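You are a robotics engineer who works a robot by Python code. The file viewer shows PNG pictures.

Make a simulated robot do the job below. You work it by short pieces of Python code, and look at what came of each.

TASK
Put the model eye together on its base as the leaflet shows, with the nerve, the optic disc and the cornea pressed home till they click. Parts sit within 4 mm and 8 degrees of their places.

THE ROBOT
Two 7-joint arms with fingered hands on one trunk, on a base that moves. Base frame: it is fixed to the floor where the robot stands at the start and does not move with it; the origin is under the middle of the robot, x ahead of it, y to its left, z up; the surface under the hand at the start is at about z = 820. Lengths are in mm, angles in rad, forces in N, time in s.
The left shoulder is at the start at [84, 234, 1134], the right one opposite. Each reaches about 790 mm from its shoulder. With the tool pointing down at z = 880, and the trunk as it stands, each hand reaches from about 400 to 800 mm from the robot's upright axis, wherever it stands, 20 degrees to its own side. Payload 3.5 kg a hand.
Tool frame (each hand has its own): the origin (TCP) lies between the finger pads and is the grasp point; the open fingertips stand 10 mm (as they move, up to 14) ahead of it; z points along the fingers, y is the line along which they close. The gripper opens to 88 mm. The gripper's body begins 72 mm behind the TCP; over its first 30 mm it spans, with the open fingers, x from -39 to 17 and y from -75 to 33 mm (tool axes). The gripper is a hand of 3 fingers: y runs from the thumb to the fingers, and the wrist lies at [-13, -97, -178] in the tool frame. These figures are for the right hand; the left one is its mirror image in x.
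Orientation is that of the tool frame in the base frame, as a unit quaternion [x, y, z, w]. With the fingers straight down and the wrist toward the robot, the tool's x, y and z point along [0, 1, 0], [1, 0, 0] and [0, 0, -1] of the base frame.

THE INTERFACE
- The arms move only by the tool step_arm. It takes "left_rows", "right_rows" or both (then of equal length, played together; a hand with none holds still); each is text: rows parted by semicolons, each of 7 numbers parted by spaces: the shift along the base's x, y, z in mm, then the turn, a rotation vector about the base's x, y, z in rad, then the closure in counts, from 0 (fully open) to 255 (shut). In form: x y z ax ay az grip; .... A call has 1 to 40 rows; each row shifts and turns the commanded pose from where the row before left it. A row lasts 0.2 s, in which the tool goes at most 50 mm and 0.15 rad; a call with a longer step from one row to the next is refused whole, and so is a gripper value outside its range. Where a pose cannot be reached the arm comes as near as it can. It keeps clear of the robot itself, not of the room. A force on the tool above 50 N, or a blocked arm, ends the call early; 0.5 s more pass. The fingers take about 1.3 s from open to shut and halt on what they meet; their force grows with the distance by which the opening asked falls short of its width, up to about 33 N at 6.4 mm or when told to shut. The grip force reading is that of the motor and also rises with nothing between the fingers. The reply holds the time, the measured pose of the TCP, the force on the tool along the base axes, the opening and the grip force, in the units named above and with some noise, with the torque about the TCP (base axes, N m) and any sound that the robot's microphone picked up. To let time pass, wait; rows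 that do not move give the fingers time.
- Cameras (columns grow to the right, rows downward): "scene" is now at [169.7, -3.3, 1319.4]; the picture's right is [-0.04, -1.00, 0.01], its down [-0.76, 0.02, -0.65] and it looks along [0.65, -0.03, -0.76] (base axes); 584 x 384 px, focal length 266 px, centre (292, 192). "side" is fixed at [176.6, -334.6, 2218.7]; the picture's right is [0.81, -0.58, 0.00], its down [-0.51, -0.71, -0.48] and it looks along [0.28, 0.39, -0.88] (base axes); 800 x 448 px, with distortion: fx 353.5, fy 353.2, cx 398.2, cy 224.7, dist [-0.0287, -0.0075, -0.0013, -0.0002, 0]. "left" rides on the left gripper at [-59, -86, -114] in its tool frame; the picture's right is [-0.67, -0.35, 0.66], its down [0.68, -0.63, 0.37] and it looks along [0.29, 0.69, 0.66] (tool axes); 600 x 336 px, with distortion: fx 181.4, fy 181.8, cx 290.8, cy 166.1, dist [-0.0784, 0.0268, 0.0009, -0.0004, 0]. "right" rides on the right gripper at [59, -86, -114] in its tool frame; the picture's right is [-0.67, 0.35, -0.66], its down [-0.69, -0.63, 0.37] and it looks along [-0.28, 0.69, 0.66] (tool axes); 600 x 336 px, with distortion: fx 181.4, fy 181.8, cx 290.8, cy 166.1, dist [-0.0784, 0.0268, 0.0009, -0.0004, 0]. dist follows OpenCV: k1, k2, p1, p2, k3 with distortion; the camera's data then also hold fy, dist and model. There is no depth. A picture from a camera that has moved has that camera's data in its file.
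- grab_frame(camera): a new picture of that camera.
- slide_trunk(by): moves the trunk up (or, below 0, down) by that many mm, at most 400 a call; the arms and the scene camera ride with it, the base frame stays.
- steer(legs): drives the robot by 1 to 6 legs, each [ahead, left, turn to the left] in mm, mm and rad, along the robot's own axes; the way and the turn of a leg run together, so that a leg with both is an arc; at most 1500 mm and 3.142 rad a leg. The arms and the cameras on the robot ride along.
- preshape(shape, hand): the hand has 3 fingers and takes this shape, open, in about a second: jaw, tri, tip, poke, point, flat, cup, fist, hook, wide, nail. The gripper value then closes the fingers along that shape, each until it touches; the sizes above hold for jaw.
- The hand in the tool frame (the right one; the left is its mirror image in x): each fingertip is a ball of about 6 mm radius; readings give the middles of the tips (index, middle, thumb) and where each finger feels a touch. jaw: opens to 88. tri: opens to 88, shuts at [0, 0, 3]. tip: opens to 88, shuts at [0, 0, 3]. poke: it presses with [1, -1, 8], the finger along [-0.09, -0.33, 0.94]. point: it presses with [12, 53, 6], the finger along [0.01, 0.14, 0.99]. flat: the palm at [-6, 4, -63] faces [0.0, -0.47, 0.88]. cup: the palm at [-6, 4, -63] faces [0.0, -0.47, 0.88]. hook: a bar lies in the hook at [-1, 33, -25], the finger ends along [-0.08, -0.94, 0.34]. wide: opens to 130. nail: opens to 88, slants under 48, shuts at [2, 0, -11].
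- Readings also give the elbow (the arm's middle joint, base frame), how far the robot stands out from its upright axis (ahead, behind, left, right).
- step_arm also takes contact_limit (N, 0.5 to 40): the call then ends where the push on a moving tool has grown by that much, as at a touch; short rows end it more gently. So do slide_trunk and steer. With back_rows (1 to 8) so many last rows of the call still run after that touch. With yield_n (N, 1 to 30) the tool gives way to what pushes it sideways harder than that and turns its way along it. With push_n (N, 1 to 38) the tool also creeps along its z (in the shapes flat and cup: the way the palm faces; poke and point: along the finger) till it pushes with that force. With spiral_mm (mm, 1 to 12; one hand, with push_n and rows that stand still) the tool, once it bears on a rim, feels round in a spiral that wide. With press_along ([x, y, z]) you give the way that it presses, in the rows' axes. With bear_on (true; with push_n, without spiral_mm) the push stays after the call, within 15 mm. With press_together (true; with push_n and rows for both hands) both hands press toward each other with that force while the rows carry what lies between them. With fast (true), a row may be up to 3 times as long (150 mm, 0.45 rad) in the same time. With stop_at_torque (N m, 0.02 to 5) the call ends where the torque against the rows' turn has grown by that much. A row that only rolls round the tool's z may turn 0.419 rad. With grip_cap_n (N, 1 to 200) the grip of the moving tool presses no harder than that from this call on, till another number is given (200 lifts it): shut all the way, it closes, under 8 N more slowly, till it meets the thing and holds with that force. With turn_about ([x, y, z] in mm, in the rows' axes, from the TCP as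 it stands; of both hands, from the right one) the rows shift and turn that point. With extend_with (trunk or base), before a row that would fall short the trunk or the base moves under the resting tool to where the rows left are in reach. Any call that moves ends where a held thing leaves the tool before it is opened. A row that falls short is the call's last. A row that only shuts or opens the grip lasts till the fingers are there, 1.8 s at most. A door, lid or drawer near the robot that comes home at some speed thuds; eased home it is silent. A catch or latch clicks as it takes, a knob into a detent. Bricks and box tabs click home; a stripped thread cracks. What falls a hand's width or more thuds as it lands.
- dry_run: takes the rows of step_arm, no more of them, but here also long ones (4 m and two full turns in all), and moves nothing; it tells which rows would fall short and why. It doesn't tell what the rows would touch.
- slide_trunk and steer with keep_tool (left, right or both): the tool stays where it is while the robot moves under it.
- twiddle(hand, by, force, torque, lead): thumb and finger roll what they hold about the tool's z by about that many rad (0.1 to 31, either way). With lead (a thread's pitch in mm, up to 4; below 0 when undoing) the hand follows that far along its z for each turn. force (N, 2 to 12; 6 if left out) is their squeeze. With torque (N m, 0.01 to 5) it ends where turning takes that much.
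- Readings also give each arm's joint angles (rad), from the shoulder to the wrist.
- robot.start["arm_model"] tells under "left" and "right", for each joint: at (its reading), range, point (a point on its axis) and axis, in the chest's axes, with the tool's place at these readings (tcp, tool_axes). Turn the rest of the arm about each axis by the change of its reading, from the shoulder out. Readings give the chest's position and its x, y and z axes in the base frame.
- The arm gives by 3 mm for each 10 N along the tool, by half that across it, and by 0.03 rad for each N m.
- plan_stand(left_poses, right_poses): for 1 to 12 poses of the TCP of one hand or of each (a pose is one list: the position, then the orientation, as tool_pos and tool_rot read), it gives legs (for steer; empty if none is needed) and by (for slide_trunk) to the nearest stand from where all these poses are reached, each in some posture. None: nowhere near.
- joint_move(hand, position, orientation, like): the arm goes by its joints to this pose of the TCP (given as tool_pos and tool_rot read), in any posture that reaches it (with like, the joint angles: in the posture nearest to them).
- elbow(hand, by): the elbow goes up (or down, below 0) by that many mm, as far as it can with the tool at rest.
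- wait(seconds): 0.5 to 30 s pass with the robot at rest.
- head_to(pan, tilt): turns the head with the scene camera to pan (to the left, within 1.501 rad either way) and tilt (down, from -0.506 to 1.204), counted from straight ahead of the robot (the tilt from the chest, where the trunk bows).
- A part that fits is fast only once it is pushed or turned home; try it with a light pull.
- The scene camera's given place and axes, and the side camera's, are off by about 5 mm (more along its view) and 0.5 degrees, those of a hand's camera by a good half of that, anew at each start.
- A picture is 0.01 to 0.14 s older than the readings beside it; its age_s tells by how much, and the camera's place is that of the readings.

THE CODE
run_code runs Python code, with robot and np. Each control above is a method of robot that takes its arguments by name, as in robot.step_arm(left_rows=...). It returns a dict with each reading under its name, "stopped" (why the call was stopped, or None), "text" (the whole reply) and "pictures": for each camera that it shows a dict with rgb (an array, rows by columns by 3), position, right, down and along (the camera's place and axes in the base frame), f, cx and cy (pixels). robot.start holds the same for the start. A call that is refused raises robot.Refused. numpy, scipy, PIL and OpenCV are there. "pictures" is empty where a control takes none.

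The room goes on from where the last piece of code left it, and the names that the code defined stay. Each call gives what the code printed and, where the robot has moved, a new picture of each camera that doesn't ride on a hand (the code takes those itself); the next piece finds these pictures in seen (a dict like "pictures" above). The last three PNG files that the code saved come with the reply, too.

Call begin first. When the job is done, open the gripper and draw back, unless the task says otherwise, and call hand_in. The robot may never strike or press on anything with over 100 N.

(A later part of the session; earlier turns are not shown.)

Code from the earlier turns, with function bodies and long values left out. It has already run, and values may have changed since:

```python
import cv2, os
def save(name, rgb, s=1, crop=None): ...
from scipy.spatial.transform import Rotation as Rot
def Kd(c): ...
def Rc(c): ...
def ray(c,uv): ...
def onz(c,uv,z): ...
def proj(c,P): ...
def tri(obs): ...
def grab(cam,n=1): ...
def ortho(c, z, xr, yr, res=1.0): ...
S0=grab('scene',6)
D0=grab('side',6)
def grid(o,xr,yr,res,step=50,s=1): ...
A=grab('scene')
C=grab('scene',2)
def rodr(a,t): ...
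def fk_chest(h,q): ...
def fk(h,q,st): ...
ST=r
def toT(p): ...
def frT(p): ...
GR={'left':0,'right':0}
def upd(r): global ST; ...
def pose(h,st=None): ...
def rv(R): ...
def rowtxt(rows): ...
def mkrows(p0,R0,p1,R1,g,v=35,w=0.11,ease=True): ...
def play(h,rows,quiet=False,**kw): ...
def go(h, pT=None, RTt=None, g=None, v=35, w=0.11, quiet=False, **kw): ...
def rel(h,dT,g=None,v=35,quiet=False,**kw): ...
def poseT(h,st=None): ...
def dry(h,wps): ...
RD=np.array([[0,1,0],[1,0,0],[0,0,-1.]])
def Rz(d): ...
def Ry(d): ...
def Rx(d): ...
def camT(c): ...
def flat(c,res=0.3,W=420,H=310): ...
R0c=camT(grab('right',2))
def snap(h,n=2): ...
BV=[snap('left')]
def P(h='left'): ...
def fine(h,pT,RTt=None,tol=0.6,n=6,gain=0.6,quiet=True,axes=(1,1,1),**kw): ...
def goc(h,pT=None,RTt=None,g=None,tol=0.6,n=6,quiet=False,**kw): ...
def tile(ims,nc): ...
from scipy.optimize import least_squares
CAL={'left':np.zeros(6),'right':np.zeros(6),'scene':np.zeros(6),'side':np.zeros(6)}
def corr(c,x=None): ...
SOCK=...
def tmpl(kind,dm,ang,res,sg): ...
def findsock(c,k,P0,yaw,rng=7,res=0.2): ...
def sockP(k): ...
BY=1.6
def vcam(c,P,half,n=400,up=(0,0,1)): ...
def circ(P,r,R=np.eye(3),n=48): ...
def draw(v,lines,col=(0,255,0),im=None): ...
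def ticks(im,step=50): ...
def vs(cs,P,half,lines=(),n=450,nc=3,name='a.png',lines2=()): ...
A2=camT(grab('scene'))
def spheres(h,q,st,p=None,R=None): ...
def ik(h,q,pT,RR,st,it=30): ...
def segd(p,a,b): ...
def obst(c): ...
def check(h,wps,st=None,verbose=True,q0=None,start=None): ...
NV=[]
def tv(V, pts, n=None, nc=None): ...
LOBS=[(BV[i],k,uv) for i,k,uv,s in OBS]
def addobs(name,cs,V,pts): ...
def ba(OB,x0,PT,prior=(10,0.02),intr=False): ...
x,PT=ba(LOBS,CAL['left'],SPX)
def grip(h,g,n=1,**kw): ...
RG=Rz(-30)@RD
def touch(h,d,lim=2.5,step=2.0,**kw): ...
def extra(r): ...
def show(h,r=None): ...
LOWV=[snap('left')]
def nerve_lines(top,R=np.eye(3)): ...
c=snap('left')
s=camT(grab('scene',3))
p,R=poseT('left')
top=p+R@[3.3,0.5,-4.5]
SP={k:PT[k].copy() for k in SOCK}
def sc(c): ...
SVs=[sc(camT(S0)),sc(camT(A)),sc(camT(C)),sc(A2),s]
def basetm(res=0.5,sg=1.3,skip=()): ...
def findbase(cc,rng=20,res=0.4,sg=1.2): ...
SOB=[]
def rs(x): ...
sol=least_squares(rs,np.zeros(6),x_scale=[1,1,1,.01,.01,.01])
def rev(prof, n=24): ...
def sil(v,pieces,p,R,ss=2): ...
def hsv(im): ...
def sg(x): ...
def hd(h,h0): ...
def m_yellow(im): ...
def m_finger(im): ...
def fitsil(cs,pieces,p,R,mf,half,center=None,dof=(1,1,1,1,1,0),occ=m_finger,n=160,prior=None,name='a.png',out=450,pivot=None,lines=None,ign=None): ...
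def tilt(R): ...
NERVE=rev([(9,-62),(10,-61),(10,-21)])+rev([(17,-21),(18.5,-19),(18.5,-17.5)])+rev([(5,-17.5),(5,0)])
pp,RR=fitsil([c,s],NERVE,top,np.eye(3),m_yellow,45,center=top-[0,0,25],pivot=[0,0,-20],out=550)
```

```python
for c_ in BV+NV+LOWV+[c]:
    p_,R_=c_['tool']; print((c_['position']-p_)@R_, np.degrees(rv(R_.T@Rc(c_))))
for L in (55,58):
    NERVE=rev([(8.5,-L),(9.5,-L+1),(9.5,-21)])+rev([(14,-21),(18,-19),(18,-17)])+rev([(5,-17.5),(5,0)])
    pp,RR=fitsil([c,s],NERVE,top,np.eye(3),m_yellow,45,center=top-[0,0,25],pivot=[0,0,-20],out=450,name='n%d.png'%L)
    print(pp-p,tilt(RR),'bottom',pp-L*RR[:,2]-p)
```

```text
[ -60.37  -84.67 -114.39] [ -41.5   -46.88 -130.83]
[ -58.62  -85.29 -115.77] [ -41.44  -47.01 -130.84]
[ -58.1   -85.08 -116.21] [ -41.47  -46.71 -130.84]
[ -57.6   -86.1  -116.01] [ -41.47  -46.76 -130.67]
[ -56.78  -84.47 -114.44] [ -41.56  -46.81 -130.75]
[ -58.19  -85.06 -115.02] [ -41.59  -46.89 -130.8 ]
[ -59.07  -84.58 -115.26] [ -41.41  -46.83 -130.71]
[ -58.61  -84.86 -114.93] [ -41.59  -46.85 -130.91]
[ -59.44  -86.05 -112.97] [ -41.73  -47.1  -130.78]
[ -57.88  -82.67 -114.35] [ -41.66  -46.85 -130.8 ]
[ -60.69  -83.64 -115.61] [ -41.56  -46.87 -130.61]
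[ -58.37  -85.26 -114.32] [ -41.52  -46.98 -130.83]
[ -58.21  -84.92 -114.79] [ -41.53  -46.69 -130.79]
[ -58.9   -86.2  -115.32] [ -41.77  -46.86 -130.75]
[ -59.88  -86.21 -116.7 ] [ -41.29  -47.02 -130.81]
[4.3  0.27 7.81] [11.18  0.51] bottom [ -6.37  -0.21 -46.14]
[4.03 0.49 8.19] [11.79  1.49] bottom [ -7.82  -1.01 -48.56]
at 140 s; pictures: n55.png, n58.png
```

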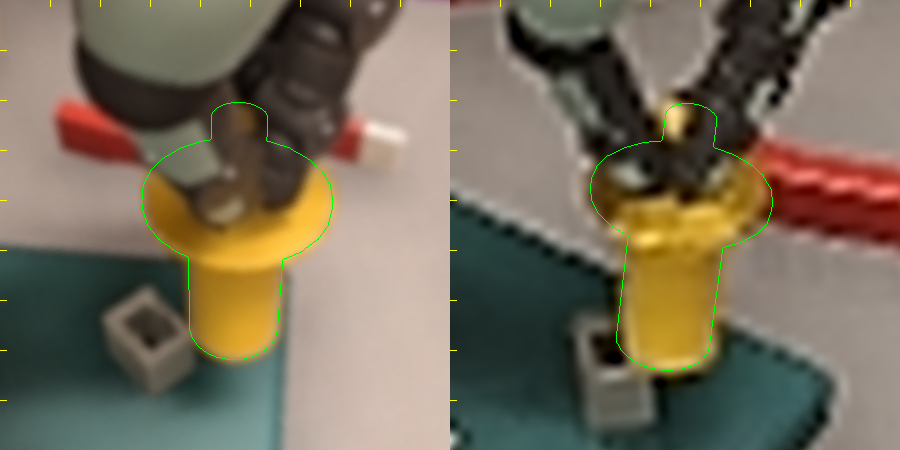

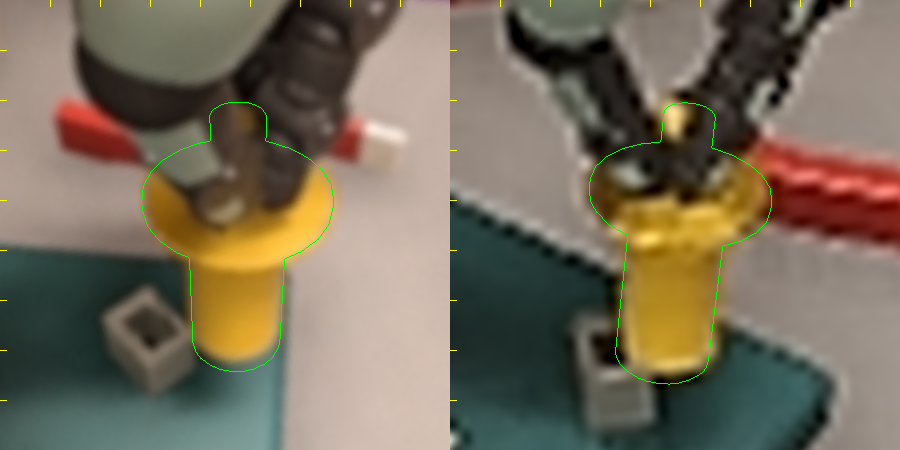

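```python
ALL=BV+NV+LOWV+[c]
CO={'left':(np.mean([(c_['position']-c_['tool'][0])@c_['tool'][1] for c_ in ALL],0),Rot.from_matrix([c_['tool'][1].T@Rc(c_) for c_ in ALL]).mean().as_matrix())}
corr_given=corr
def corr_tool(c,x=None):
    h=c.get('hand','side')
    if 'tool' in c and h in CO:
        c=dict(c); p_,R_=c['tool']; c['position']=p_+R_@CO[h][0]; c['right'],c['down'],c['along']=(R_@CO[h][1]).T
    x=CAL[h] if x is None else x
    d=dict(c); R=Rc(c); d['position']=c['position']+R@x[:3]; R2=R@Rot.from_rotvec(x[3:6]).as_matrix()
    d['right'],d['down'],d['along']=R2.T
    return d
corr=corr_tool
x,PT=ba(LOBS,CAL['left'],PT); print(PT)
```

```text
[-1.16  1.39 -1.38] [-0.17  0.36  0.06] [0. 0. 0.] rms 0.5641664955881527
[ 0.83 -0.07] [ 0.12 -0.5 ] [-0.12  0.13] [0.88 0.75] [-0.58  0.31] [-0.44 -0.35] [0.04 0.29] [-0.43  0.03] [0.29 0.09] [-1.3   0.04] [ 0.45 -1.04] [ 0.15 -0.29]
{'C': array([455.34, 417.82, 857.02]), 'E': array([456.16, 382.93, 859.4 ]), 'N': array([490.09, 418.63, 859.92]), 'S': array([420.07, 417.03, 859.25]), 'W': array([454.25, 452.84, 859.15]), 'blue': array([472.73, 436.09, 857.26]), 'bluetop': array([571.38, 124.69, 865.58]), 'flange': array([571.51, 241.15, 868.26]), 'gl': array([515.57, 481.25, 857.7 ]), 'ntop': array([571.61, 241.09, 886.88]), 'oNE': array([509.73, 365.72, 860.38]), 'oSW': array([400.06, 470.2 , 859.45]), 'rc1': array([551.75, 265.34, 824.02]), 'rc2': array([590.98, 265.59, 822.52]), 'red': array([437.85, 399.53, 857.18]), 'redtop': array([571.34, 180.59, 865.7 ])}
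at 140 s; pictures: none, as the robot has not moved
```

```python
WB=0.5
def corr(c,x=None):
    h=c.get('hand','side')
    if 'tool' in c and h in CO:
        c=dict(c); p_,R_=c['tool']; Rg=Rc(c); c['position']=(1-WB)*c['position']+WB*(p_+R_@CO[h][0])
        c['right'],c['down'],c['along']=(Rot.from_rotvec(WB*rv(R_@CO[h][1]@Rg.T)).as_matrix()@Rg).T
    x=CAL[h] if x is None else x
    d=dict(c); R=Rc(c); d['position']=c['position']+R@x[:3]; R2=R@Rot.from_rotvec(x[3:6]).as_matrix()
    d['right'],d['down'],d['along']=R2.T
    return d
for WB in (0.35,0.65,0.5):
    x,PT=ba(LOBS,CAL['left'],PT)
print(PT)
```

```text
[-0.82 -0.93 -1.59] [-0.58  0.23  0.26] [ 0. -0. -0.] rms 0.3407292211702674
[0.02 0.41] [-0.24 -0.07] [0.27 0.02] [ 0.62 -0.11] [-0.06  0.01] [-0.17 -0.46] [0.1  0.27] [-0.36  0.1 ] [-0.1  -0.47] [0.32 0.38] [-0.03  0.41] [-0.19 -0.43]
[-0.85  0.27 -1.36] [-0.37  0.29  0.17] [-0. -0.  0.] rms 0.34465984552693824
[0.38 0.2 ] [-0.07 -0.27] [0.09 0.07] [0.73 0.27] [-0.31  0.15] [-0.35 -0.44] [0.06 0.27] [-0.42  0.03] [ 0.12 -0.15] [-0.3   0.26] [ 0.2  -0.28] [ 0.03 -0.39]
[-0.78 -0.28 -1.45] [-0.47  0.25  0.2 ] [ 0.  0. -0.] rms 0.31433159457152915
[0.2  0.31] [-0.16 -0.17] [0.17 0.05] [0.68 0.08] [-0.18  0.07] [-0.27 -0.47] [0.08 0.27] [-0.38  0.06] [ 0.  -0.3] [0.01 0.33] [0.08 0.04] [-0.08 -0.41]
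{'C': array([455.68, 417.6 , 857.3 ]), 'E': array([456.64, 382.42, 859.08]), 'N': array([490.39, 418.46, 859.93]), 'S': array([420.33, 416.65, 859.83]), 'W': array([454.54, 452.65, 859.44]), 'blue': array([473.05, 435.93, 857.47]), 'bluetop': array([572.73, 123.3 , 863.16]), 'flange': array([571.51, 240.68, 868.69]), 'gl': array([515.5 , 480.93, 858.68]), 'ntop': array([571.8 , 240.51, 886.98]), 'oNE': array([510.19, 365.48, 859.88]), 'oSW': array([400.34, 469.78, 859.96]), 'rc1': array([552.11, 264.81, 824.05]), 'rc2': array([590.85, 265.38, 823.58]), 'red': array([438.19, 399.25, 857.49]), 'redtop': array([572.22, 179.8 , 864.3 ])}
at 140 s; pictures: none, as the robot has not moved
```

```python
CAL['left']=x
SP={k:PT[k].copy() for k in SOCK}
for k in SP: SP[k][2]=857.5 if SOCK[k][2]=='o' else 859.7
SOB=[(c_,SP['C']+[0,0,2],uv) for c_,P_,uv in SOB]
sol=least_squares(rs,np.zeros(6),x_scale=[1,1,1,.01,.01,.01]); CAL['scene']=sol.x; print(sol.x[:3],np.degrees(sol.x[3:]))
def ssnap(n=2):
    s=camT(grab('scene',n)); s['hand']='scene'; s['tools']={h:poseT(h) for h in ('left','right')}; return s
def intool(c,h):
    # the view re-expressed in an upright tool frame (x=tool y, y=tool x, z=-tool z)
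    cc=corr(c)
    if c['hand']==h:
        p_,R_=np.zeros(3),np.eye(3); d=dict(c); d.pop('tool'); d['position']=CO[h][0]; d['right'],d['down'],d['along']=CO[h][1].T; cc=corr(d)
    else: p_,R_=c['tools'][h]
    M=R_@RD; d=dict(cc); d.pop('tool',None); d['hand']='side'
    d['position']=(cc['position']-p_)@M
    for k in ('right','down','along'): d[k]=cc[k]@M
    return d
def snap(h,n=2):
    c=camT(grab(h,n)); c['tool']=poseT(h); c['hand']=h; c['tools']={k:poseT(k) for k in ('left','right')}; return c
go('left',[400,320,1180],Rz(-65)@RD,v=25,w=0.07); upd(robot.head_to(pan=0.2,tilt=0.45)); s1=ssnap()
go('left',[400,320,1180],Rz(25)@RD,v=25,w=0.08); upd(robot.wait(seconds=0.5)); s2=ssnap(); c=snap('left')
HV=[intool(k,'left') for k in (s1,s2,c)]
NERVE=rev([(8.5,-57),(9.5,-56),(9.5,-21)])+rev([(14,-21),(18,-19),(18,-17)])+rev([(5,-17.5),(5,0)])
pp,RR=fitsil(HV,NERVE,[1,4,6],np.eye(3),m_yellow,45,center=np.array([0,0,-20.]),pivot=[0,0,-20],out=480); print(pp,tilt(RR),ST['left_fingertips'])
```

```text
[ 3.58  1.34 -9.85] [ 0.14 -0.11 -0.26]
left T [ 399.83  320.32 1183.7 ] F [ 0.66 -0.12 -0.9 ] open 0.0 gf 10.7 elb [ 134.  512. 1223.]  ['left_touch: [-, [7.3, 5.2, 4.0], [1.0, -4.0, 2.1]]']
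left T [ 400.92  320.85 1176.6 ] F [0.07 0.12 0.2 ] open 0.0 gf 9.9 elb [ 111.  495. 1291.]  ['left_touch: [-, [7.8, 4.2, 3.3], [0.2, -4.5, 2.1]]']
[2.74 4.76 2.74] [5.48 3.58] [[-3.9, -2.7, 0.4], [8.9, 8.7, 4.1], [1.8, -8.5, 1.7]]
at 149 s; pictures: scene, side, a.png
```

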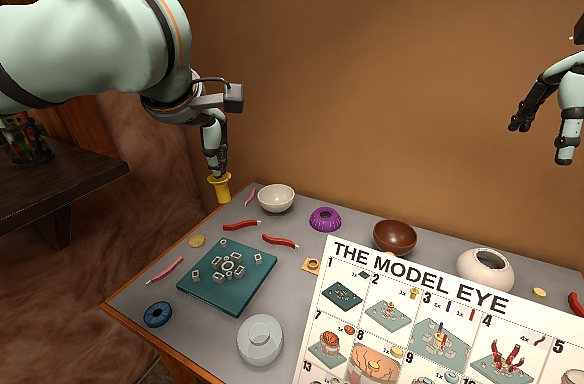

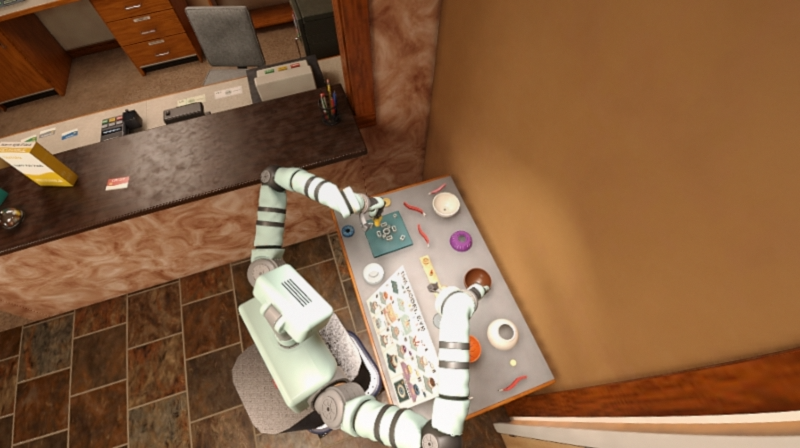

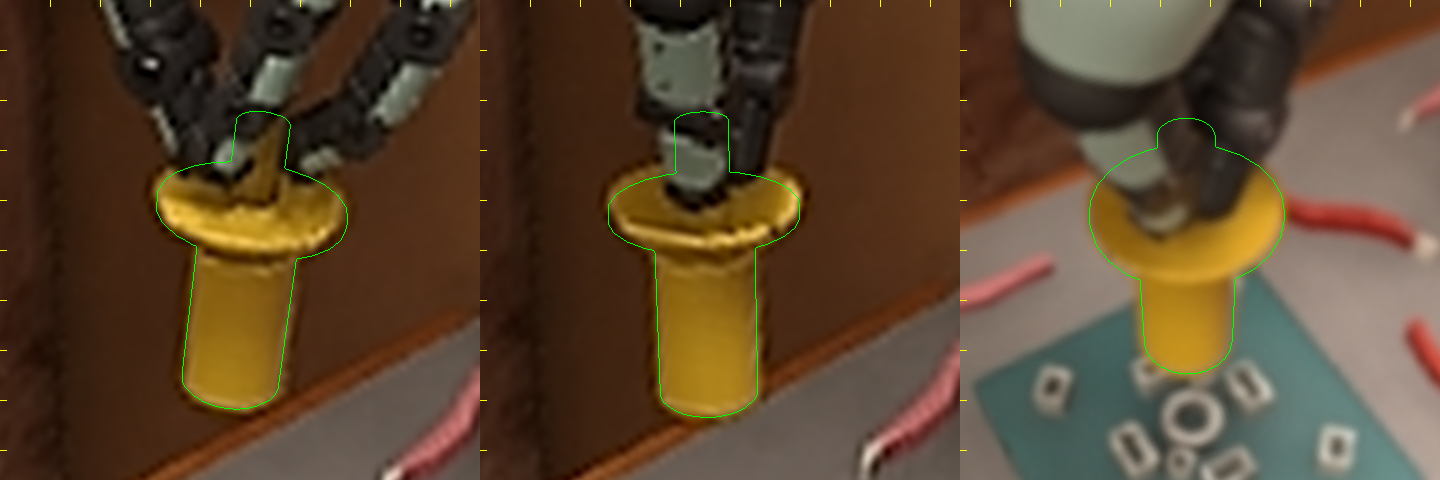

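```python
def align(a,b):
    a=np.array(a,float)/np.linalg.norm(a); b=np.array(b,float)/np.linalg.norm(b); v=np.cross(a,b); s=np.linalg.norm(v)
    return np.eye(3) if s<1e-9 else rodr(v,np.arctan2(s,a@b))
def place_pose(pt_u,axis_u,target,yaw):
    M=Rz(yaw)@align(axis_u,[0,0,1]); return np.array(target,float)-M@pt_u, M@RD
bot=pp-57*RR[:,2]
p1,R1=place_pose(bot,RR[:,2],SP['C']+[0,0,14],-10)
go('left',p1+[0,0,50],R1,v=25,w=0.08); goc('left',p1,R1,v=15,n=2)
upd(robot.head_to(pan=0.55,tilt=0.7))
c=snap('left'); s=ssnap()
def socklines(keys=None):
    L=[]
    for k in (keys or SOCK):
        du,dv,kind,dm,ang=SOCK[k]
        if kind=='o': L.append(circ(SP[k],dm[1]/2))
        else: L.append(SP[k]+np.array([[1,1,0],[1,-1,0],[-1,-1,0],[-1,1,0],[1,1,0]])*[dm[2]/2,dm[3]/2,0]@Rz(ang+BY).T)
    return L
p,R=poseT('left'); M=R@RD
p2,R2=fitsil([c,s],NERVE,p+M@pp,M@RR,m_yellow,55,center=SP['C']+[0,0,30],pivot=[0,0,-10],out=600,lines=socklines(),prior=[.5,.5,.5,.3,.3,0])
print(p2-(p+M@pp),tilt(R2),'bottom',p2-57*R2[:,2]-SP['C'],ST['left_fingertips'])
```

```text
left T [451.06 411.18 977.  ] F [-1.25 -0.37 -0.8 ] open 0.0 gf 9.8 elb [  70.  540. 1178.]  ['left_touch: [-, [7.7, 3.7, 3.3], [-0.5, -4.1, 3.9]]']
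left T [450.94 414.07 924.3 ] F [ 0.79 -0.91 -0.5 ] open 0.0 gf 9.4 elb [  75.  541. 1155.]  ['left_touch: [-, [7.1, 4.7, 3.2], [-0.5, -4.3, 3.2]]']
[-0.03 -0.34  0.27] [-0.75 -1.91] bottom [-0.8   2.09 13.41] [[-4.9, -2.6, 0.7], [9.7, 7.3, 2.8], [1.0, -7.7, 3.4]]
at 155 s; pictures: scene, side, a.png
```

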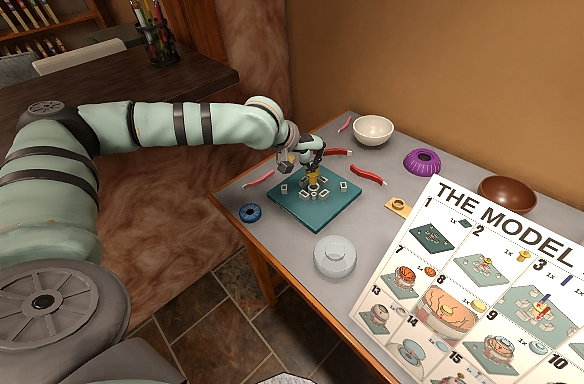

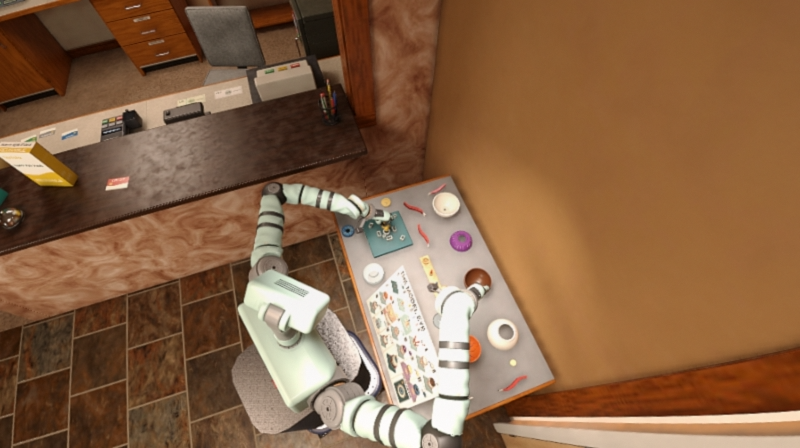

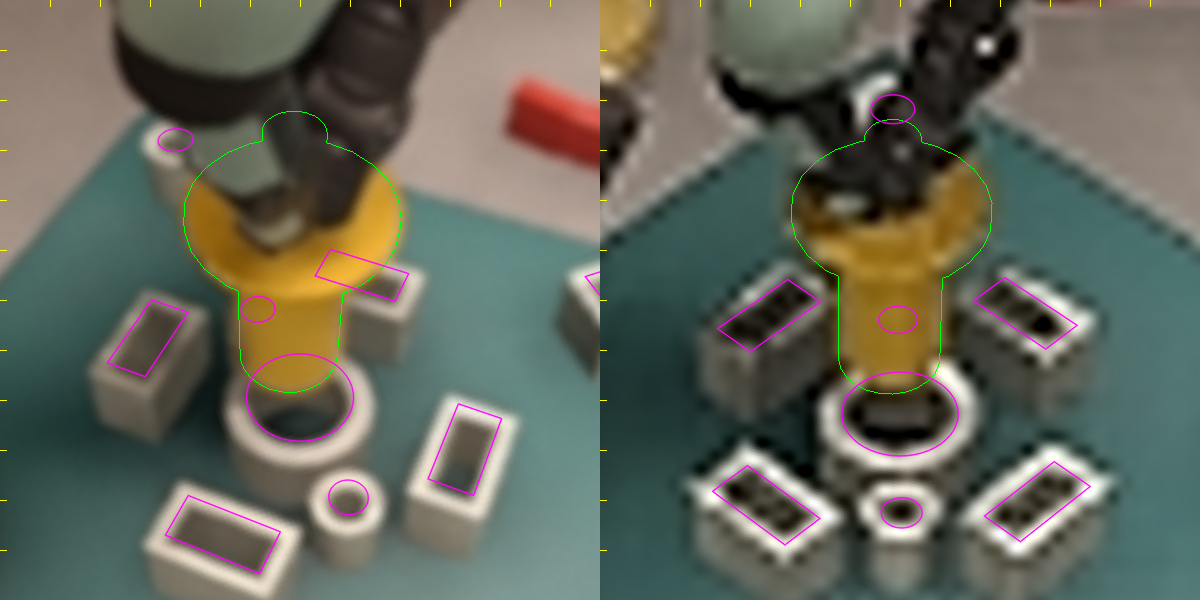

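```python
rel('left',[0.6,-2.6,-11],v=6)
c=snap('left'); s=ssnap()
p,R=poseT('left'); M=R@RD
p2,R2=fitsil([c,s],NERVE,p+M@pp,M@RR,m_yellow,45,center=SP['C']+[0,0,20],pivot=[0,0,-10],out=600,lines=socklines(),prior=[.5,.5,.5,.3,.3,0])
print(p2-(p+M@pp),tilt(R2),'bottom',p2-57*R2[:,2]-SP['C'],ST['left_fingertips'])
```

```text
left T [452.76 411.79 913.1 ] F [-0.65  0.43 -0.3 ] open 0.0 gf 7.6 elb [  77.  542. 1150.]  ['left_touch: [-, [6.9, 4.8, 3.4], [-0.1, -5.0, 1.9]]']
[ 0.76 -0.3   0.44] [0.87 0.07] bottom [ 0.2  -2.12  2.33] [[-5.6, -2.7, 1.7], [8.9, 7.2, 3.7], [-0.3, -7.5, 3.1]]
at 156 s; pictures: scene, side, a.png
```

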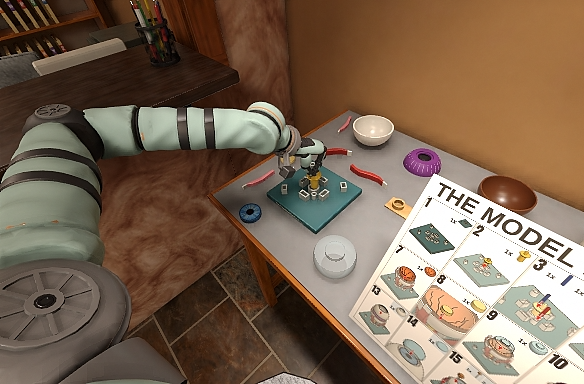

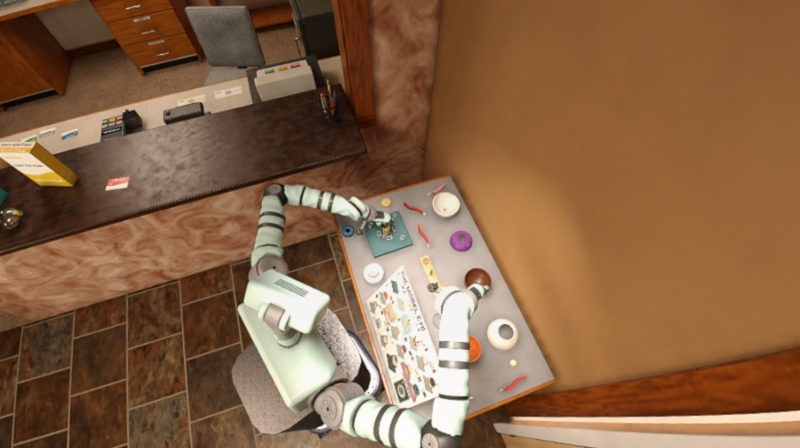

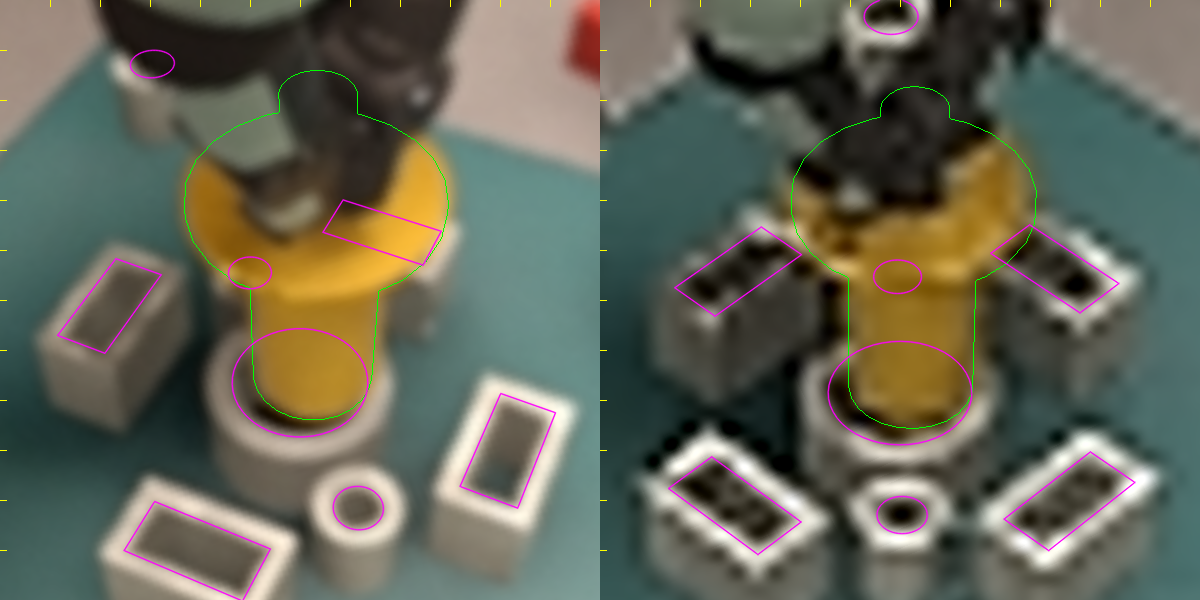

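```python
rel('left',[-0.4,1.6,0]); 
touch('left',[0,0,-12],lim=3,step=1.5)
c=snap('left'); s=ssnap()
V=vs([c,s],SP['C']+[0,0,15],45,socklines(),n=500)
```

```text
left T [452.59 412.36 914.3 ] F [0.1  1.07 0.  ] open 0.0 gf 6.5 elb [  77.  542. 1150.]  ['left_touch: [-, [8.3, 5.2, 3.2], [0.0, -4.1, 1.3]]']
left T [453.   413.42 901.6 ] F [-1.57  0.37 -0.1 ] open 0.0 gf 6.4 elb [  81.  539. 1140.]  ['left_touch: [-, [7.8, 3.9, 4.0], [0.4, -3.6, 2.8]]']
at 158 s; pictures: scene, side, a.png
```

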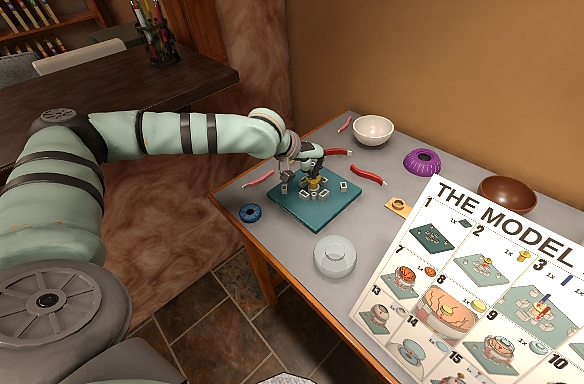

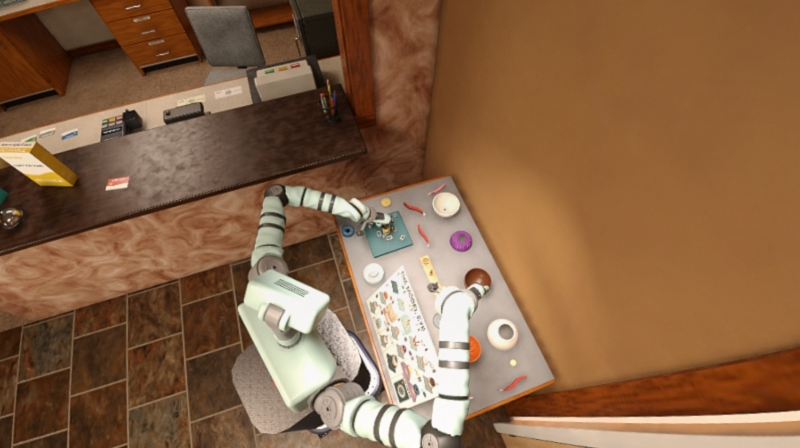

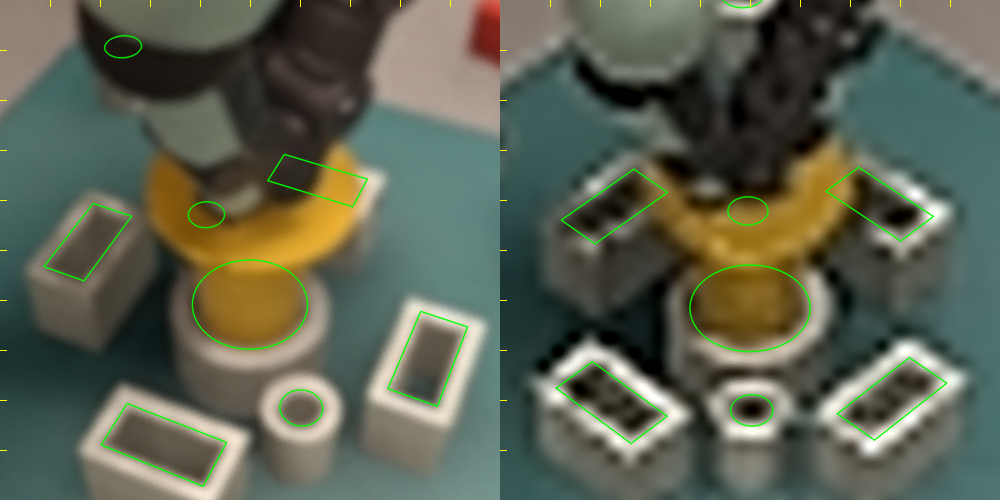

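```python
touch('left',[0,0,-12],lim=4,step=1.5)
for i in range(10):
    r=rel('left',[0,0,-1.5],contact_limit=20)
    if 'click' in r['text'] or r['left_contact_force'][2]>25: break
c=snap('left'); s=ssnap()
V=vs([c,s],SP['C']+[0,0,15],45,socklines(),n=500)
```

```text
left T [453.95 413.39 895.8 ] F [ 1.05 -0.73 -1.3 ] open 0.0 gf 10.5 elb [  84.  541. 1139.] STOP stopped in row 7 (left hand): the force on the tool changed by as much as was asked; the commanded pose now lies on the row's line, as far along as th ['left_touch: [[-0.3, -1.7, 2.4], [8.3, 4.9, 3.9], [1.6, -3.5, 2.8]]', 'heard: snap']
left T [452.87 413.17 895.3 ] F [1.72 3.01 2.2 ] open 0.0 gf 13.8 elb [  81.  543. 1137.]  ['left_touch: [-, [7.1, 5.9, 3.8], [1.0, -4.0, 2.1]]']
left T [452.9  413.08 895.1 ] F [1.42 3.34 5.5 ] open 0.0 gf 13.8 elb [  82.  541. 1139.]  ['left_touch: [-, [8.1, 6.1, 3.9], [1.8, -3.5, 2.0]]']
left T [454.45 414.89 894.1 ] F [3.   3.28 8.6 ] open 0.0 gf 13.6 elb [  82.  541. 1139.]  ['left_touch: [-, [5.5, 5.8, 4.2], [-0.3, -4.1, 2.1]]']
left T [452.17 413.07 894.1 ] F [-2.39  1.38  8.  ] open 0.0 gf 13.2 elb [  81.  538. 1139.]  ['left_touch: [-, [9.0, 3.7, 2.8], [1.1, -4.3, 3.1]]']
left T [452.99 414.88 893.4 ] F [-1.71  4.4  12.4 ] open 0.0 gf 13.6 elb [  81.  538. 1139.]  ['left_touch: [-, [7.2, 6.5, 3.6], [-0.4, -3.9, 3.0]]']
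left T [453.12 414.81 893.4 ] F [-3.    6.31 14.3 ] open 0.0 gf 14.0 elb [  84.  540. 1138.]  ['left_touch: [-, [6.4, 5.9, 4.1], [0.1, -3.6, 3.4]]']
left T [452.9  414.85 893.3 ] F [-3.42  6.29 16.6 ] open 0.0 gf 14.1 elb [  84.  540. 1138.]  ['left_touch: [-, [7.2, 6.1, 4.1], [0.3, -3.5, 4.0]]']
left T [452.64 414.67 893.1 ] F [-4.57  6.68 21.1 ] open 0.0 gf 13.9 elb [  85.  539. 1132.]  ['left_touch: [-, [7.1, 7.3, 5.0], [0.0, -5.0, 3.7]]']
left T [452.64 414.67 893.  ] F [-5.01  6.76 22.9 ] open 0.0 gf 14.2 elb [  83.  539. 1135.]  ['left_touch: [-, [7.5, 6.9, 5.3], [-0.2, -4.1, 5.9]]']
left T [451.83 414.22 893.3 ] F [-2.65  6.52 26.3 ] open 0.0 gf 14.0 elb [  83.  540. 1134.]  ['left_touch: [-, [7.3, 6.8, 5.3], [-0.4, -3.4, 5.1]]']
at 166 s; pictures: scene, side, a.png
```

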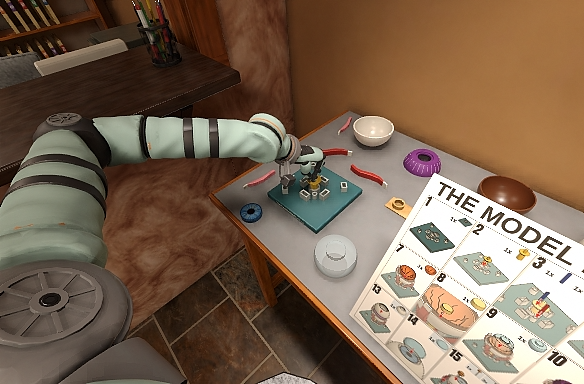

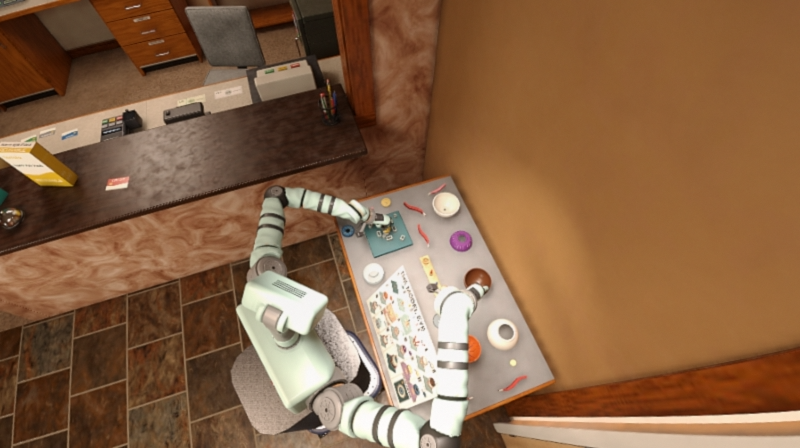

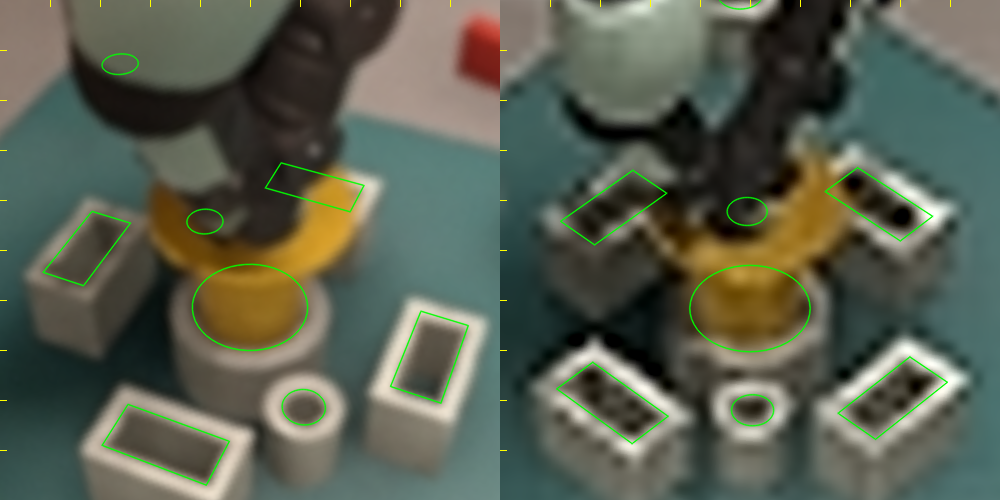

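```python
rel('left',[0,0,12],v=4)
grip('left',170); show('left')
rel('left',[0,0,30],v=10)
c=snap('left'); s=ssnap()
go('left',[440,470,915],Rz(-70)@RD); upd(robot.wait(seconds=0.5)); c2=snap('left')
go('left',[400,480,915],Rz(10)@RD); upd(robot.wait(seconds=0.5)); c3=snap('left')
p2,R2=fitsil([c,c2,c3],NERVE[2:]+rev([(9.5,-40),(9.5,-21)]),[455.7,417.6,897],np.eye(3),m_yellow,40,center=SP['C']+[0,0,15],pivot=[0,0,-20],out=480,lines=socklines())
print(p2,tilt(R2))
```

```text
left T [451.89 415.8  894.1 ] F [-3.13  5.33  4.1 ] open 0.0 gf 14.1 elb [  80.  541. 1138.]  ['left_touch: [-, [6.6, 5.6, 5.4], [-0.3, -3.3, 1.2]]']
left T [451.14 415.17 895.6 ] F [0.31 0.72 0.  ] open 29.4 gf 0.0 elb [  80.  543. 1141.]  ['left_mean force: [0.21, 1.06, -0.38]', 'right_mean force: [0.04, 0.17, 0.0]']
left T [453.2  412.75 921.8 ] F [-0.15  0.16 -0.6 ] open 29.4 gf 0.1 elb [  77.  540. 1150.]  
left T [440.4  471.11 914.5 ] F [-0.11 -0.34  0.1 ] open 29.4 gf 0.2 elb [ 133.  521. 1116.]  
left T [400.32 477.66 916.6 ] F [-0.47 -0.87  0.6 ] open 29.4 gf 0.0 elb [  36.  545. 1179.]  
[457.8  416.92 897.48] [ 2.57 -0.59]
at 178 s; pictures: scene, side, a.png
```

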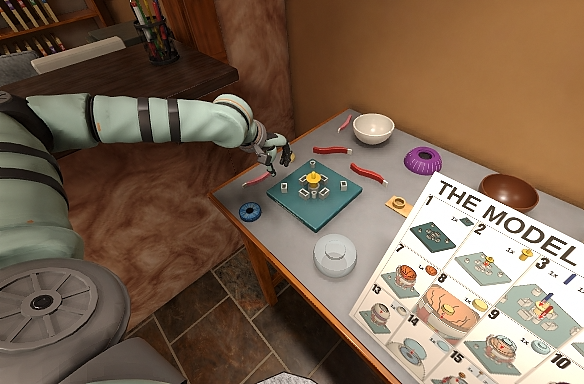

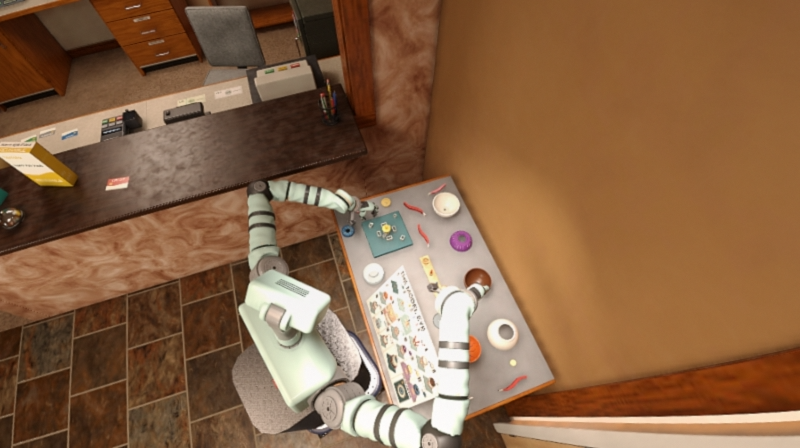

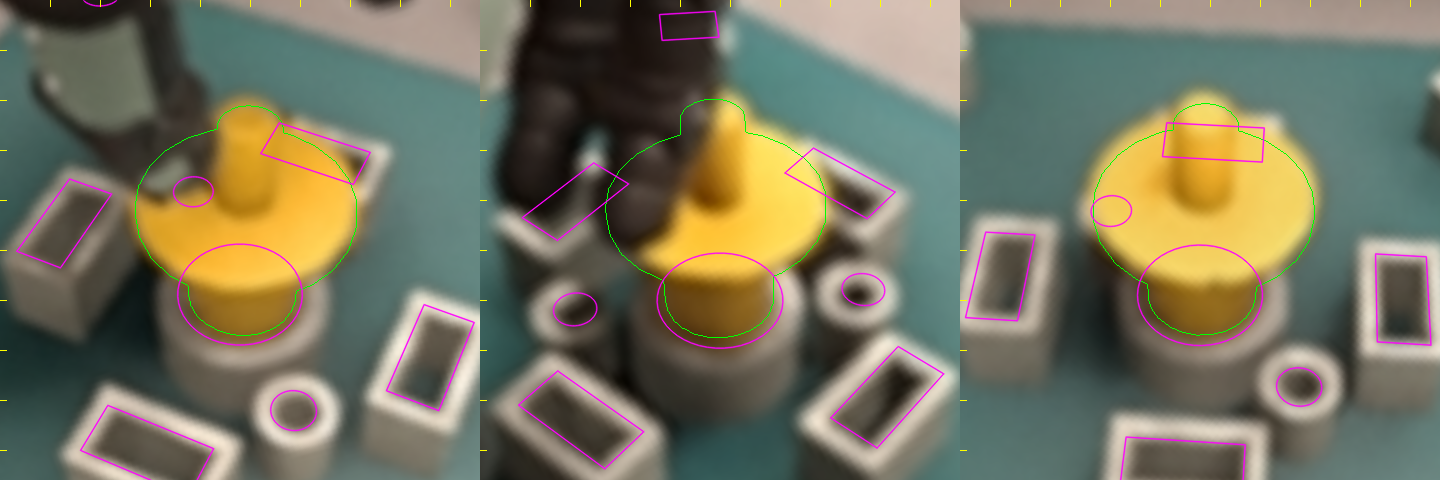

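```python
go('left',[480,340,960],Rz(-45)@RD)
for sh in ['tri','tip']:
    upd(robot.preshape(shape=sh,hand='left')); GR['left']=0
    for g in [100,160,190,205,215,225]:
        grip('left',g,n=2); print(sh,g,ST['left_opening'],ST['left_fingertips'],ST['left_finger_force'])
PIN=rev([(1.5,0),(2.7,-1),(3,-2.5),(3,-30)])
def m_red(im):
    h,s,v=hsv(im); return sg((s-0.58)/0.04)*sg((12-hd(h,2))/2)
def m_blue(im):
    h,s,v=hsv(im); return sg((s-0.25)/0.04)*sg((35-hd(h,232))/3)
pr,Rr=fitsil(NV+LOWV,PIN,[572.2,179.8,867],np.eye(3),m_red,25,center=np.array([572,180,850.]),pivot=[0,0,-15],occ=None,out=350,name='a.png'); print(pr,tilt(Rr))
pb,Rb=fitsil(NV+LOWV,PIN,[572.7,123,866],np.eye(3),m_blue,25,center=np.array([572,123,850.]),pivot=[0,0,-15],occ=None,out=350,name='b.png'); print(pb,tilt(Rb))
```

```text
left T [479.58 339.42 961.5 ] F [ 0.4 -0.3 -0.5] open 29.4 gf 0.1 elb [ 144.  516. 1156.]  
tri 100 54.9 [[-7.4, 31.4, 2.6], [7.4, 33.0, 3.2], [-0.1, -35.0, 2.9]] 0.1
tri 160 32.3 [[-7.2, 21.9, 3.2], [7.2, 22.0, 3.0], [0.3, -23.1, 2.9]] 0.1
tri 190 21.0 [[-6.8, 16.0, 3.0], [7.8, 15.9, 2.7], [-0.2, -14.9, 2.6]] 0.1
tri 205 16.9 [[-7.5, 14.1, 2.7], [7.3, 15.5, 3.3], [-0.3, -15.0, 3.6]] 0.1
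tri 215 13.6 [[-6.7, 11.8, 3.3], [6.8, 13.3, 2.9], [0.3, -11.8, 2.8]] 0.0
tri 225 10.0 [[-6.0, 7.5, 3.1], [6.9, 9.9, 2.9], [0.1, -8.1, 0.7]] 0.0
tip 100 55.2 [[0.2, 31.9, 4.0], [7.6, -3.0, -40.0], [-0.9, -33.5, 3.0]] 0.0
tip 160 30.4 [[0.0, 21.9, 3.4], [7.6, -3.0, -40.0], [0.3, -22.6, 2.9]] 0.0
tip 190 22.9 [[-0.7, 17.1, 2.9], [6.9, -2.8, -40.5], [-0.5, -17.9, 2.0]] 0.1
tip 205 14.5 [[0.7, 13.3, 4.9], [6.9, -2.8, -40.5], [-1.0, -14.8, 3.6]] 0.1
tip 215 13.4 [[-0.1, 12.8, 4.4], [6.9, -2.8, -40.5], [0.2, -13.3, 2.1]] 0.0
tip 225 9.7 [[-4.0, 3.8, 0.5], [7.5, -2.8, -41.7], [-1.0, -4.1, 1.0]] 0.1
[569.86 182.28 867.99] [-6.39  6.08]
[569.2  129.24 867.76] [-12.52  18.53]
at 196 s; pictures: scene, side, a.png, b.png
```

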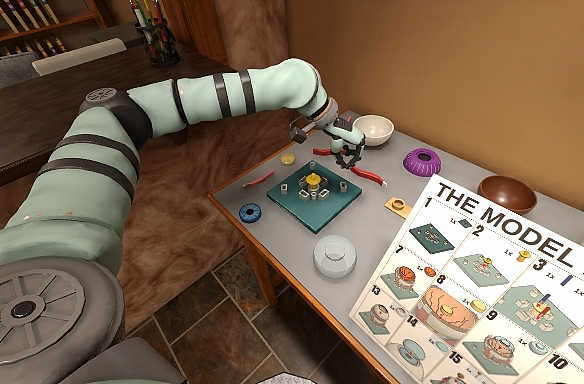

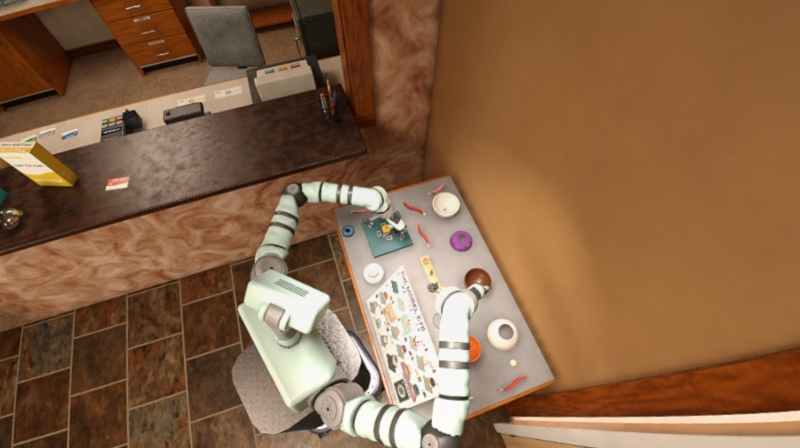

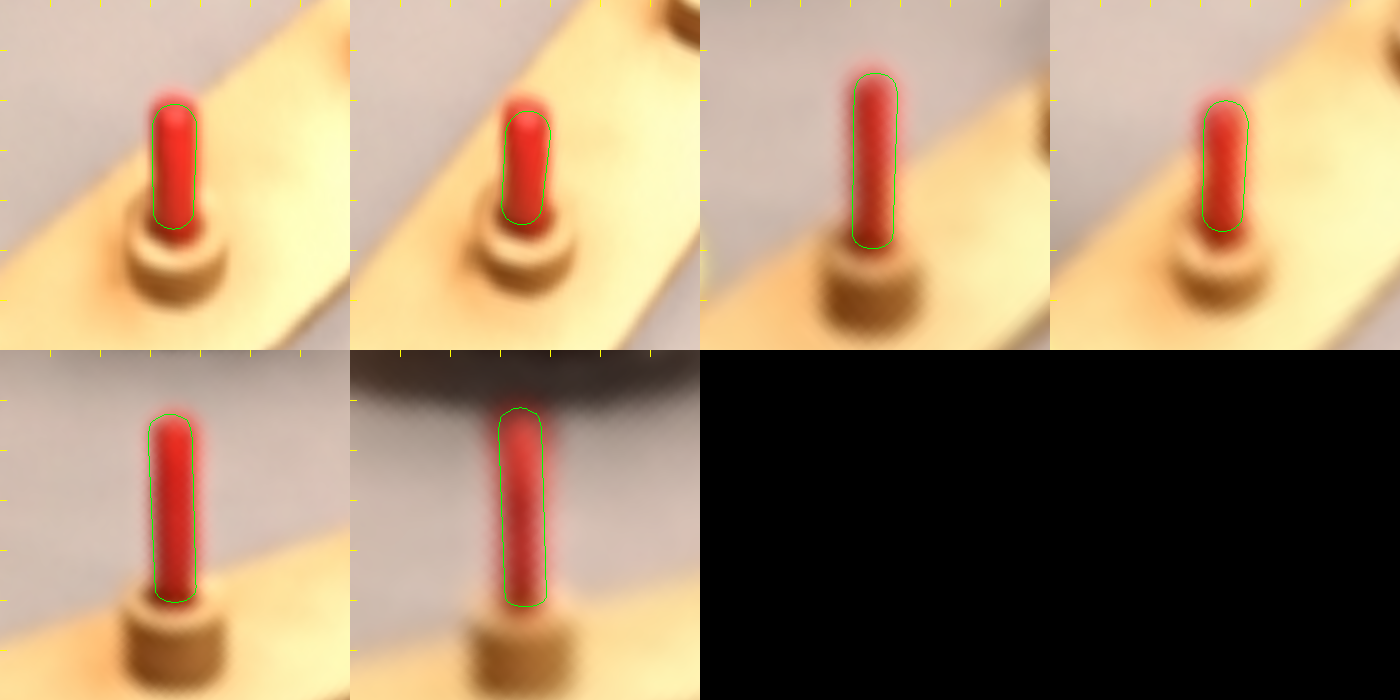

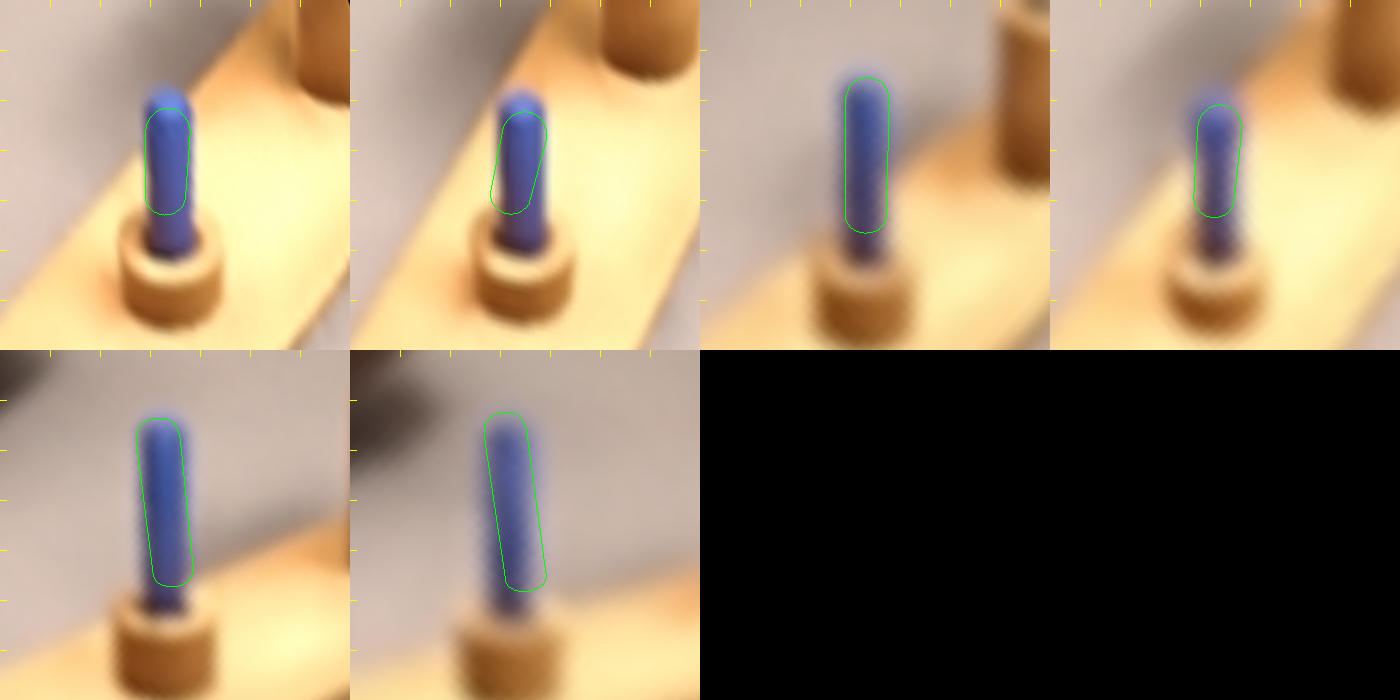

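```python
Vr=[vcam(corr(c_),np.array([572,180,850.]),25,350) for c_ in NV+LOWV]; Vb=[vcam(corr(c_),np.array([572,123,850.]),25,350) for c_ in NV+LOWV]
print(tv(Vr,[(173,115),(524,116),(872,89),(1224,116),(174,435),(522,432)]),tv(Vr,[(176,233),(526,230),(872,256),(1221,246),(175,604),(522,618)]))
print(tv(Vb,[(167,109),(522,111),(864,91),(1214,110),(163,437),(512,440)]),tv(Vb,[(171,243),(523,243),(864,270),(1216,268),(166,612),(513,628)]))
for yaw in (-45,-60,-75):
    print(yaw); check('left',[([572,180,920],Rz(yaw)@RD),([572,180,862],Rz(yaw)@RD),([572,180,920],Rz(yaw)@RD),([572,123,920],Rz(yaw)@RD),([572,123,862],Rz(yaw)@RD)])
```

```text
[572.39 179.86 864.03   0.6 ] [570.71 181.48 836.71   1.3 ]
[572.93 123.89 863.42   0.95] [571.73 125.27 835.44   2.22]
-45
[572. 180. 920.] ik 0.000 {'leaflet': (27, 'cam')} elb [ 264.  400. 1123.] q [ 1.5   0.64 -1.27  1.25  1.89 -1.    0.05]
[572. 180. 862.] ik 0.002 {'leaflet': (24, 'cam')} elb [ 263.  392. 1090.] q [ 1.41  0.58 -1.28  1.18  1.82 -0.91 -0.03]
[572. 180. 920.] ik 0.002 {'leaflet': (25, 'cam')} elb [ 264.  401. 1123.] q [ 1.5   0.64 -1.27  1.25  1.89 -1.    0.05]
[572. 123. 920.] ik 0.002 {'leaflet': (-2, 'cam')} elb [ 281.  369. 1126.] q [ 1.55  0.53 -1.31  1.24  1.81 -0.97  0.18]
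[572. 123. 862.] ik 0.002 {'leaflet': (-9, 'cam')} elb [ 279.  360. 1093.] q [ 1.46  0.48 -1.33  1.17  1.74 -0.88  0.11]
-60
[572. 180. 920.] ik 0.000 {'leaflet': (56, 'cam')} elb [ 271.  385. 1112.] q [ 1.48  0.57 -1.18  1.09  2.12 -1.17 -0.34]
[572. 180. 862.] ik 0.002 {'leaflet': (53, 'cam')} elb [ 270.  374. 1080.] q [ 1.39  0.51 -1.19  1.01  2.07 -1.09 -0.44]
[572. 180. 920.] ik 0.002 {'leaflet': (54, 'cam')} elb [ 271.  385. 1112.] q [ 1.48  0.58 -1.18  1.09  2.12 -1.17 -0.34]
[572. 123. 920.] ik 0.002 {'leaflet': (12, 'cam')} elb [ 285.  356. 1115.] q [ 1.52  0.48 -1.22  1.09  2.06 -1.11 -0.24]
[572. 123. 862.] ik 0.002 {'leaflet': (5, 'cam')} elb [ 283.  345. 1082.] q [ 1.43  0.41 -1.24  1.01  2.   -1.03 -0.34]
-75
[572. 180. 920.] ik 0.000 {} elb [ 284.  357. 1109.] q [ 1.5   0.47 -1.13  0.87  2.32 -1.4  -0.64]
[572. 180. 862.] ik 0.002 {} elb [ 282.  343. 1079.] q [ 1.42  0.4  -1.13  0.77  2.28 -1.33 -0.77]
[572. 180. 920.] ik 0.002 {} elb [ 283.  358. 1109.] q [ 1.5   0.48 -1.13  0.87  2.32 -1.4  -0.64]
[572. 123. 920.] ik 0.002 {'leaflet': (39, 'cam')} elb [ 294.  329. 1110.] q [ 1.53  0.38 -1.16  0.87  2.27 -1.33 -0.57]
[572. 123. 862.] ik 0.002 {'leaflet': (33, 'cam')} elb [ 291.  315. 1080.] q [ 1.45  0.31 -1.16  0.77  2.22 -1.26 -0.69]
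at 196 s; pictures: none, as the robot has not moved
```

```python
R0c['hand']='right'
Vg=vs([NV[3],R0c,D0c:=camT(D0)],[572,65,890],80,n=450)
```

```text
at 196 s; pictures: a.png
```

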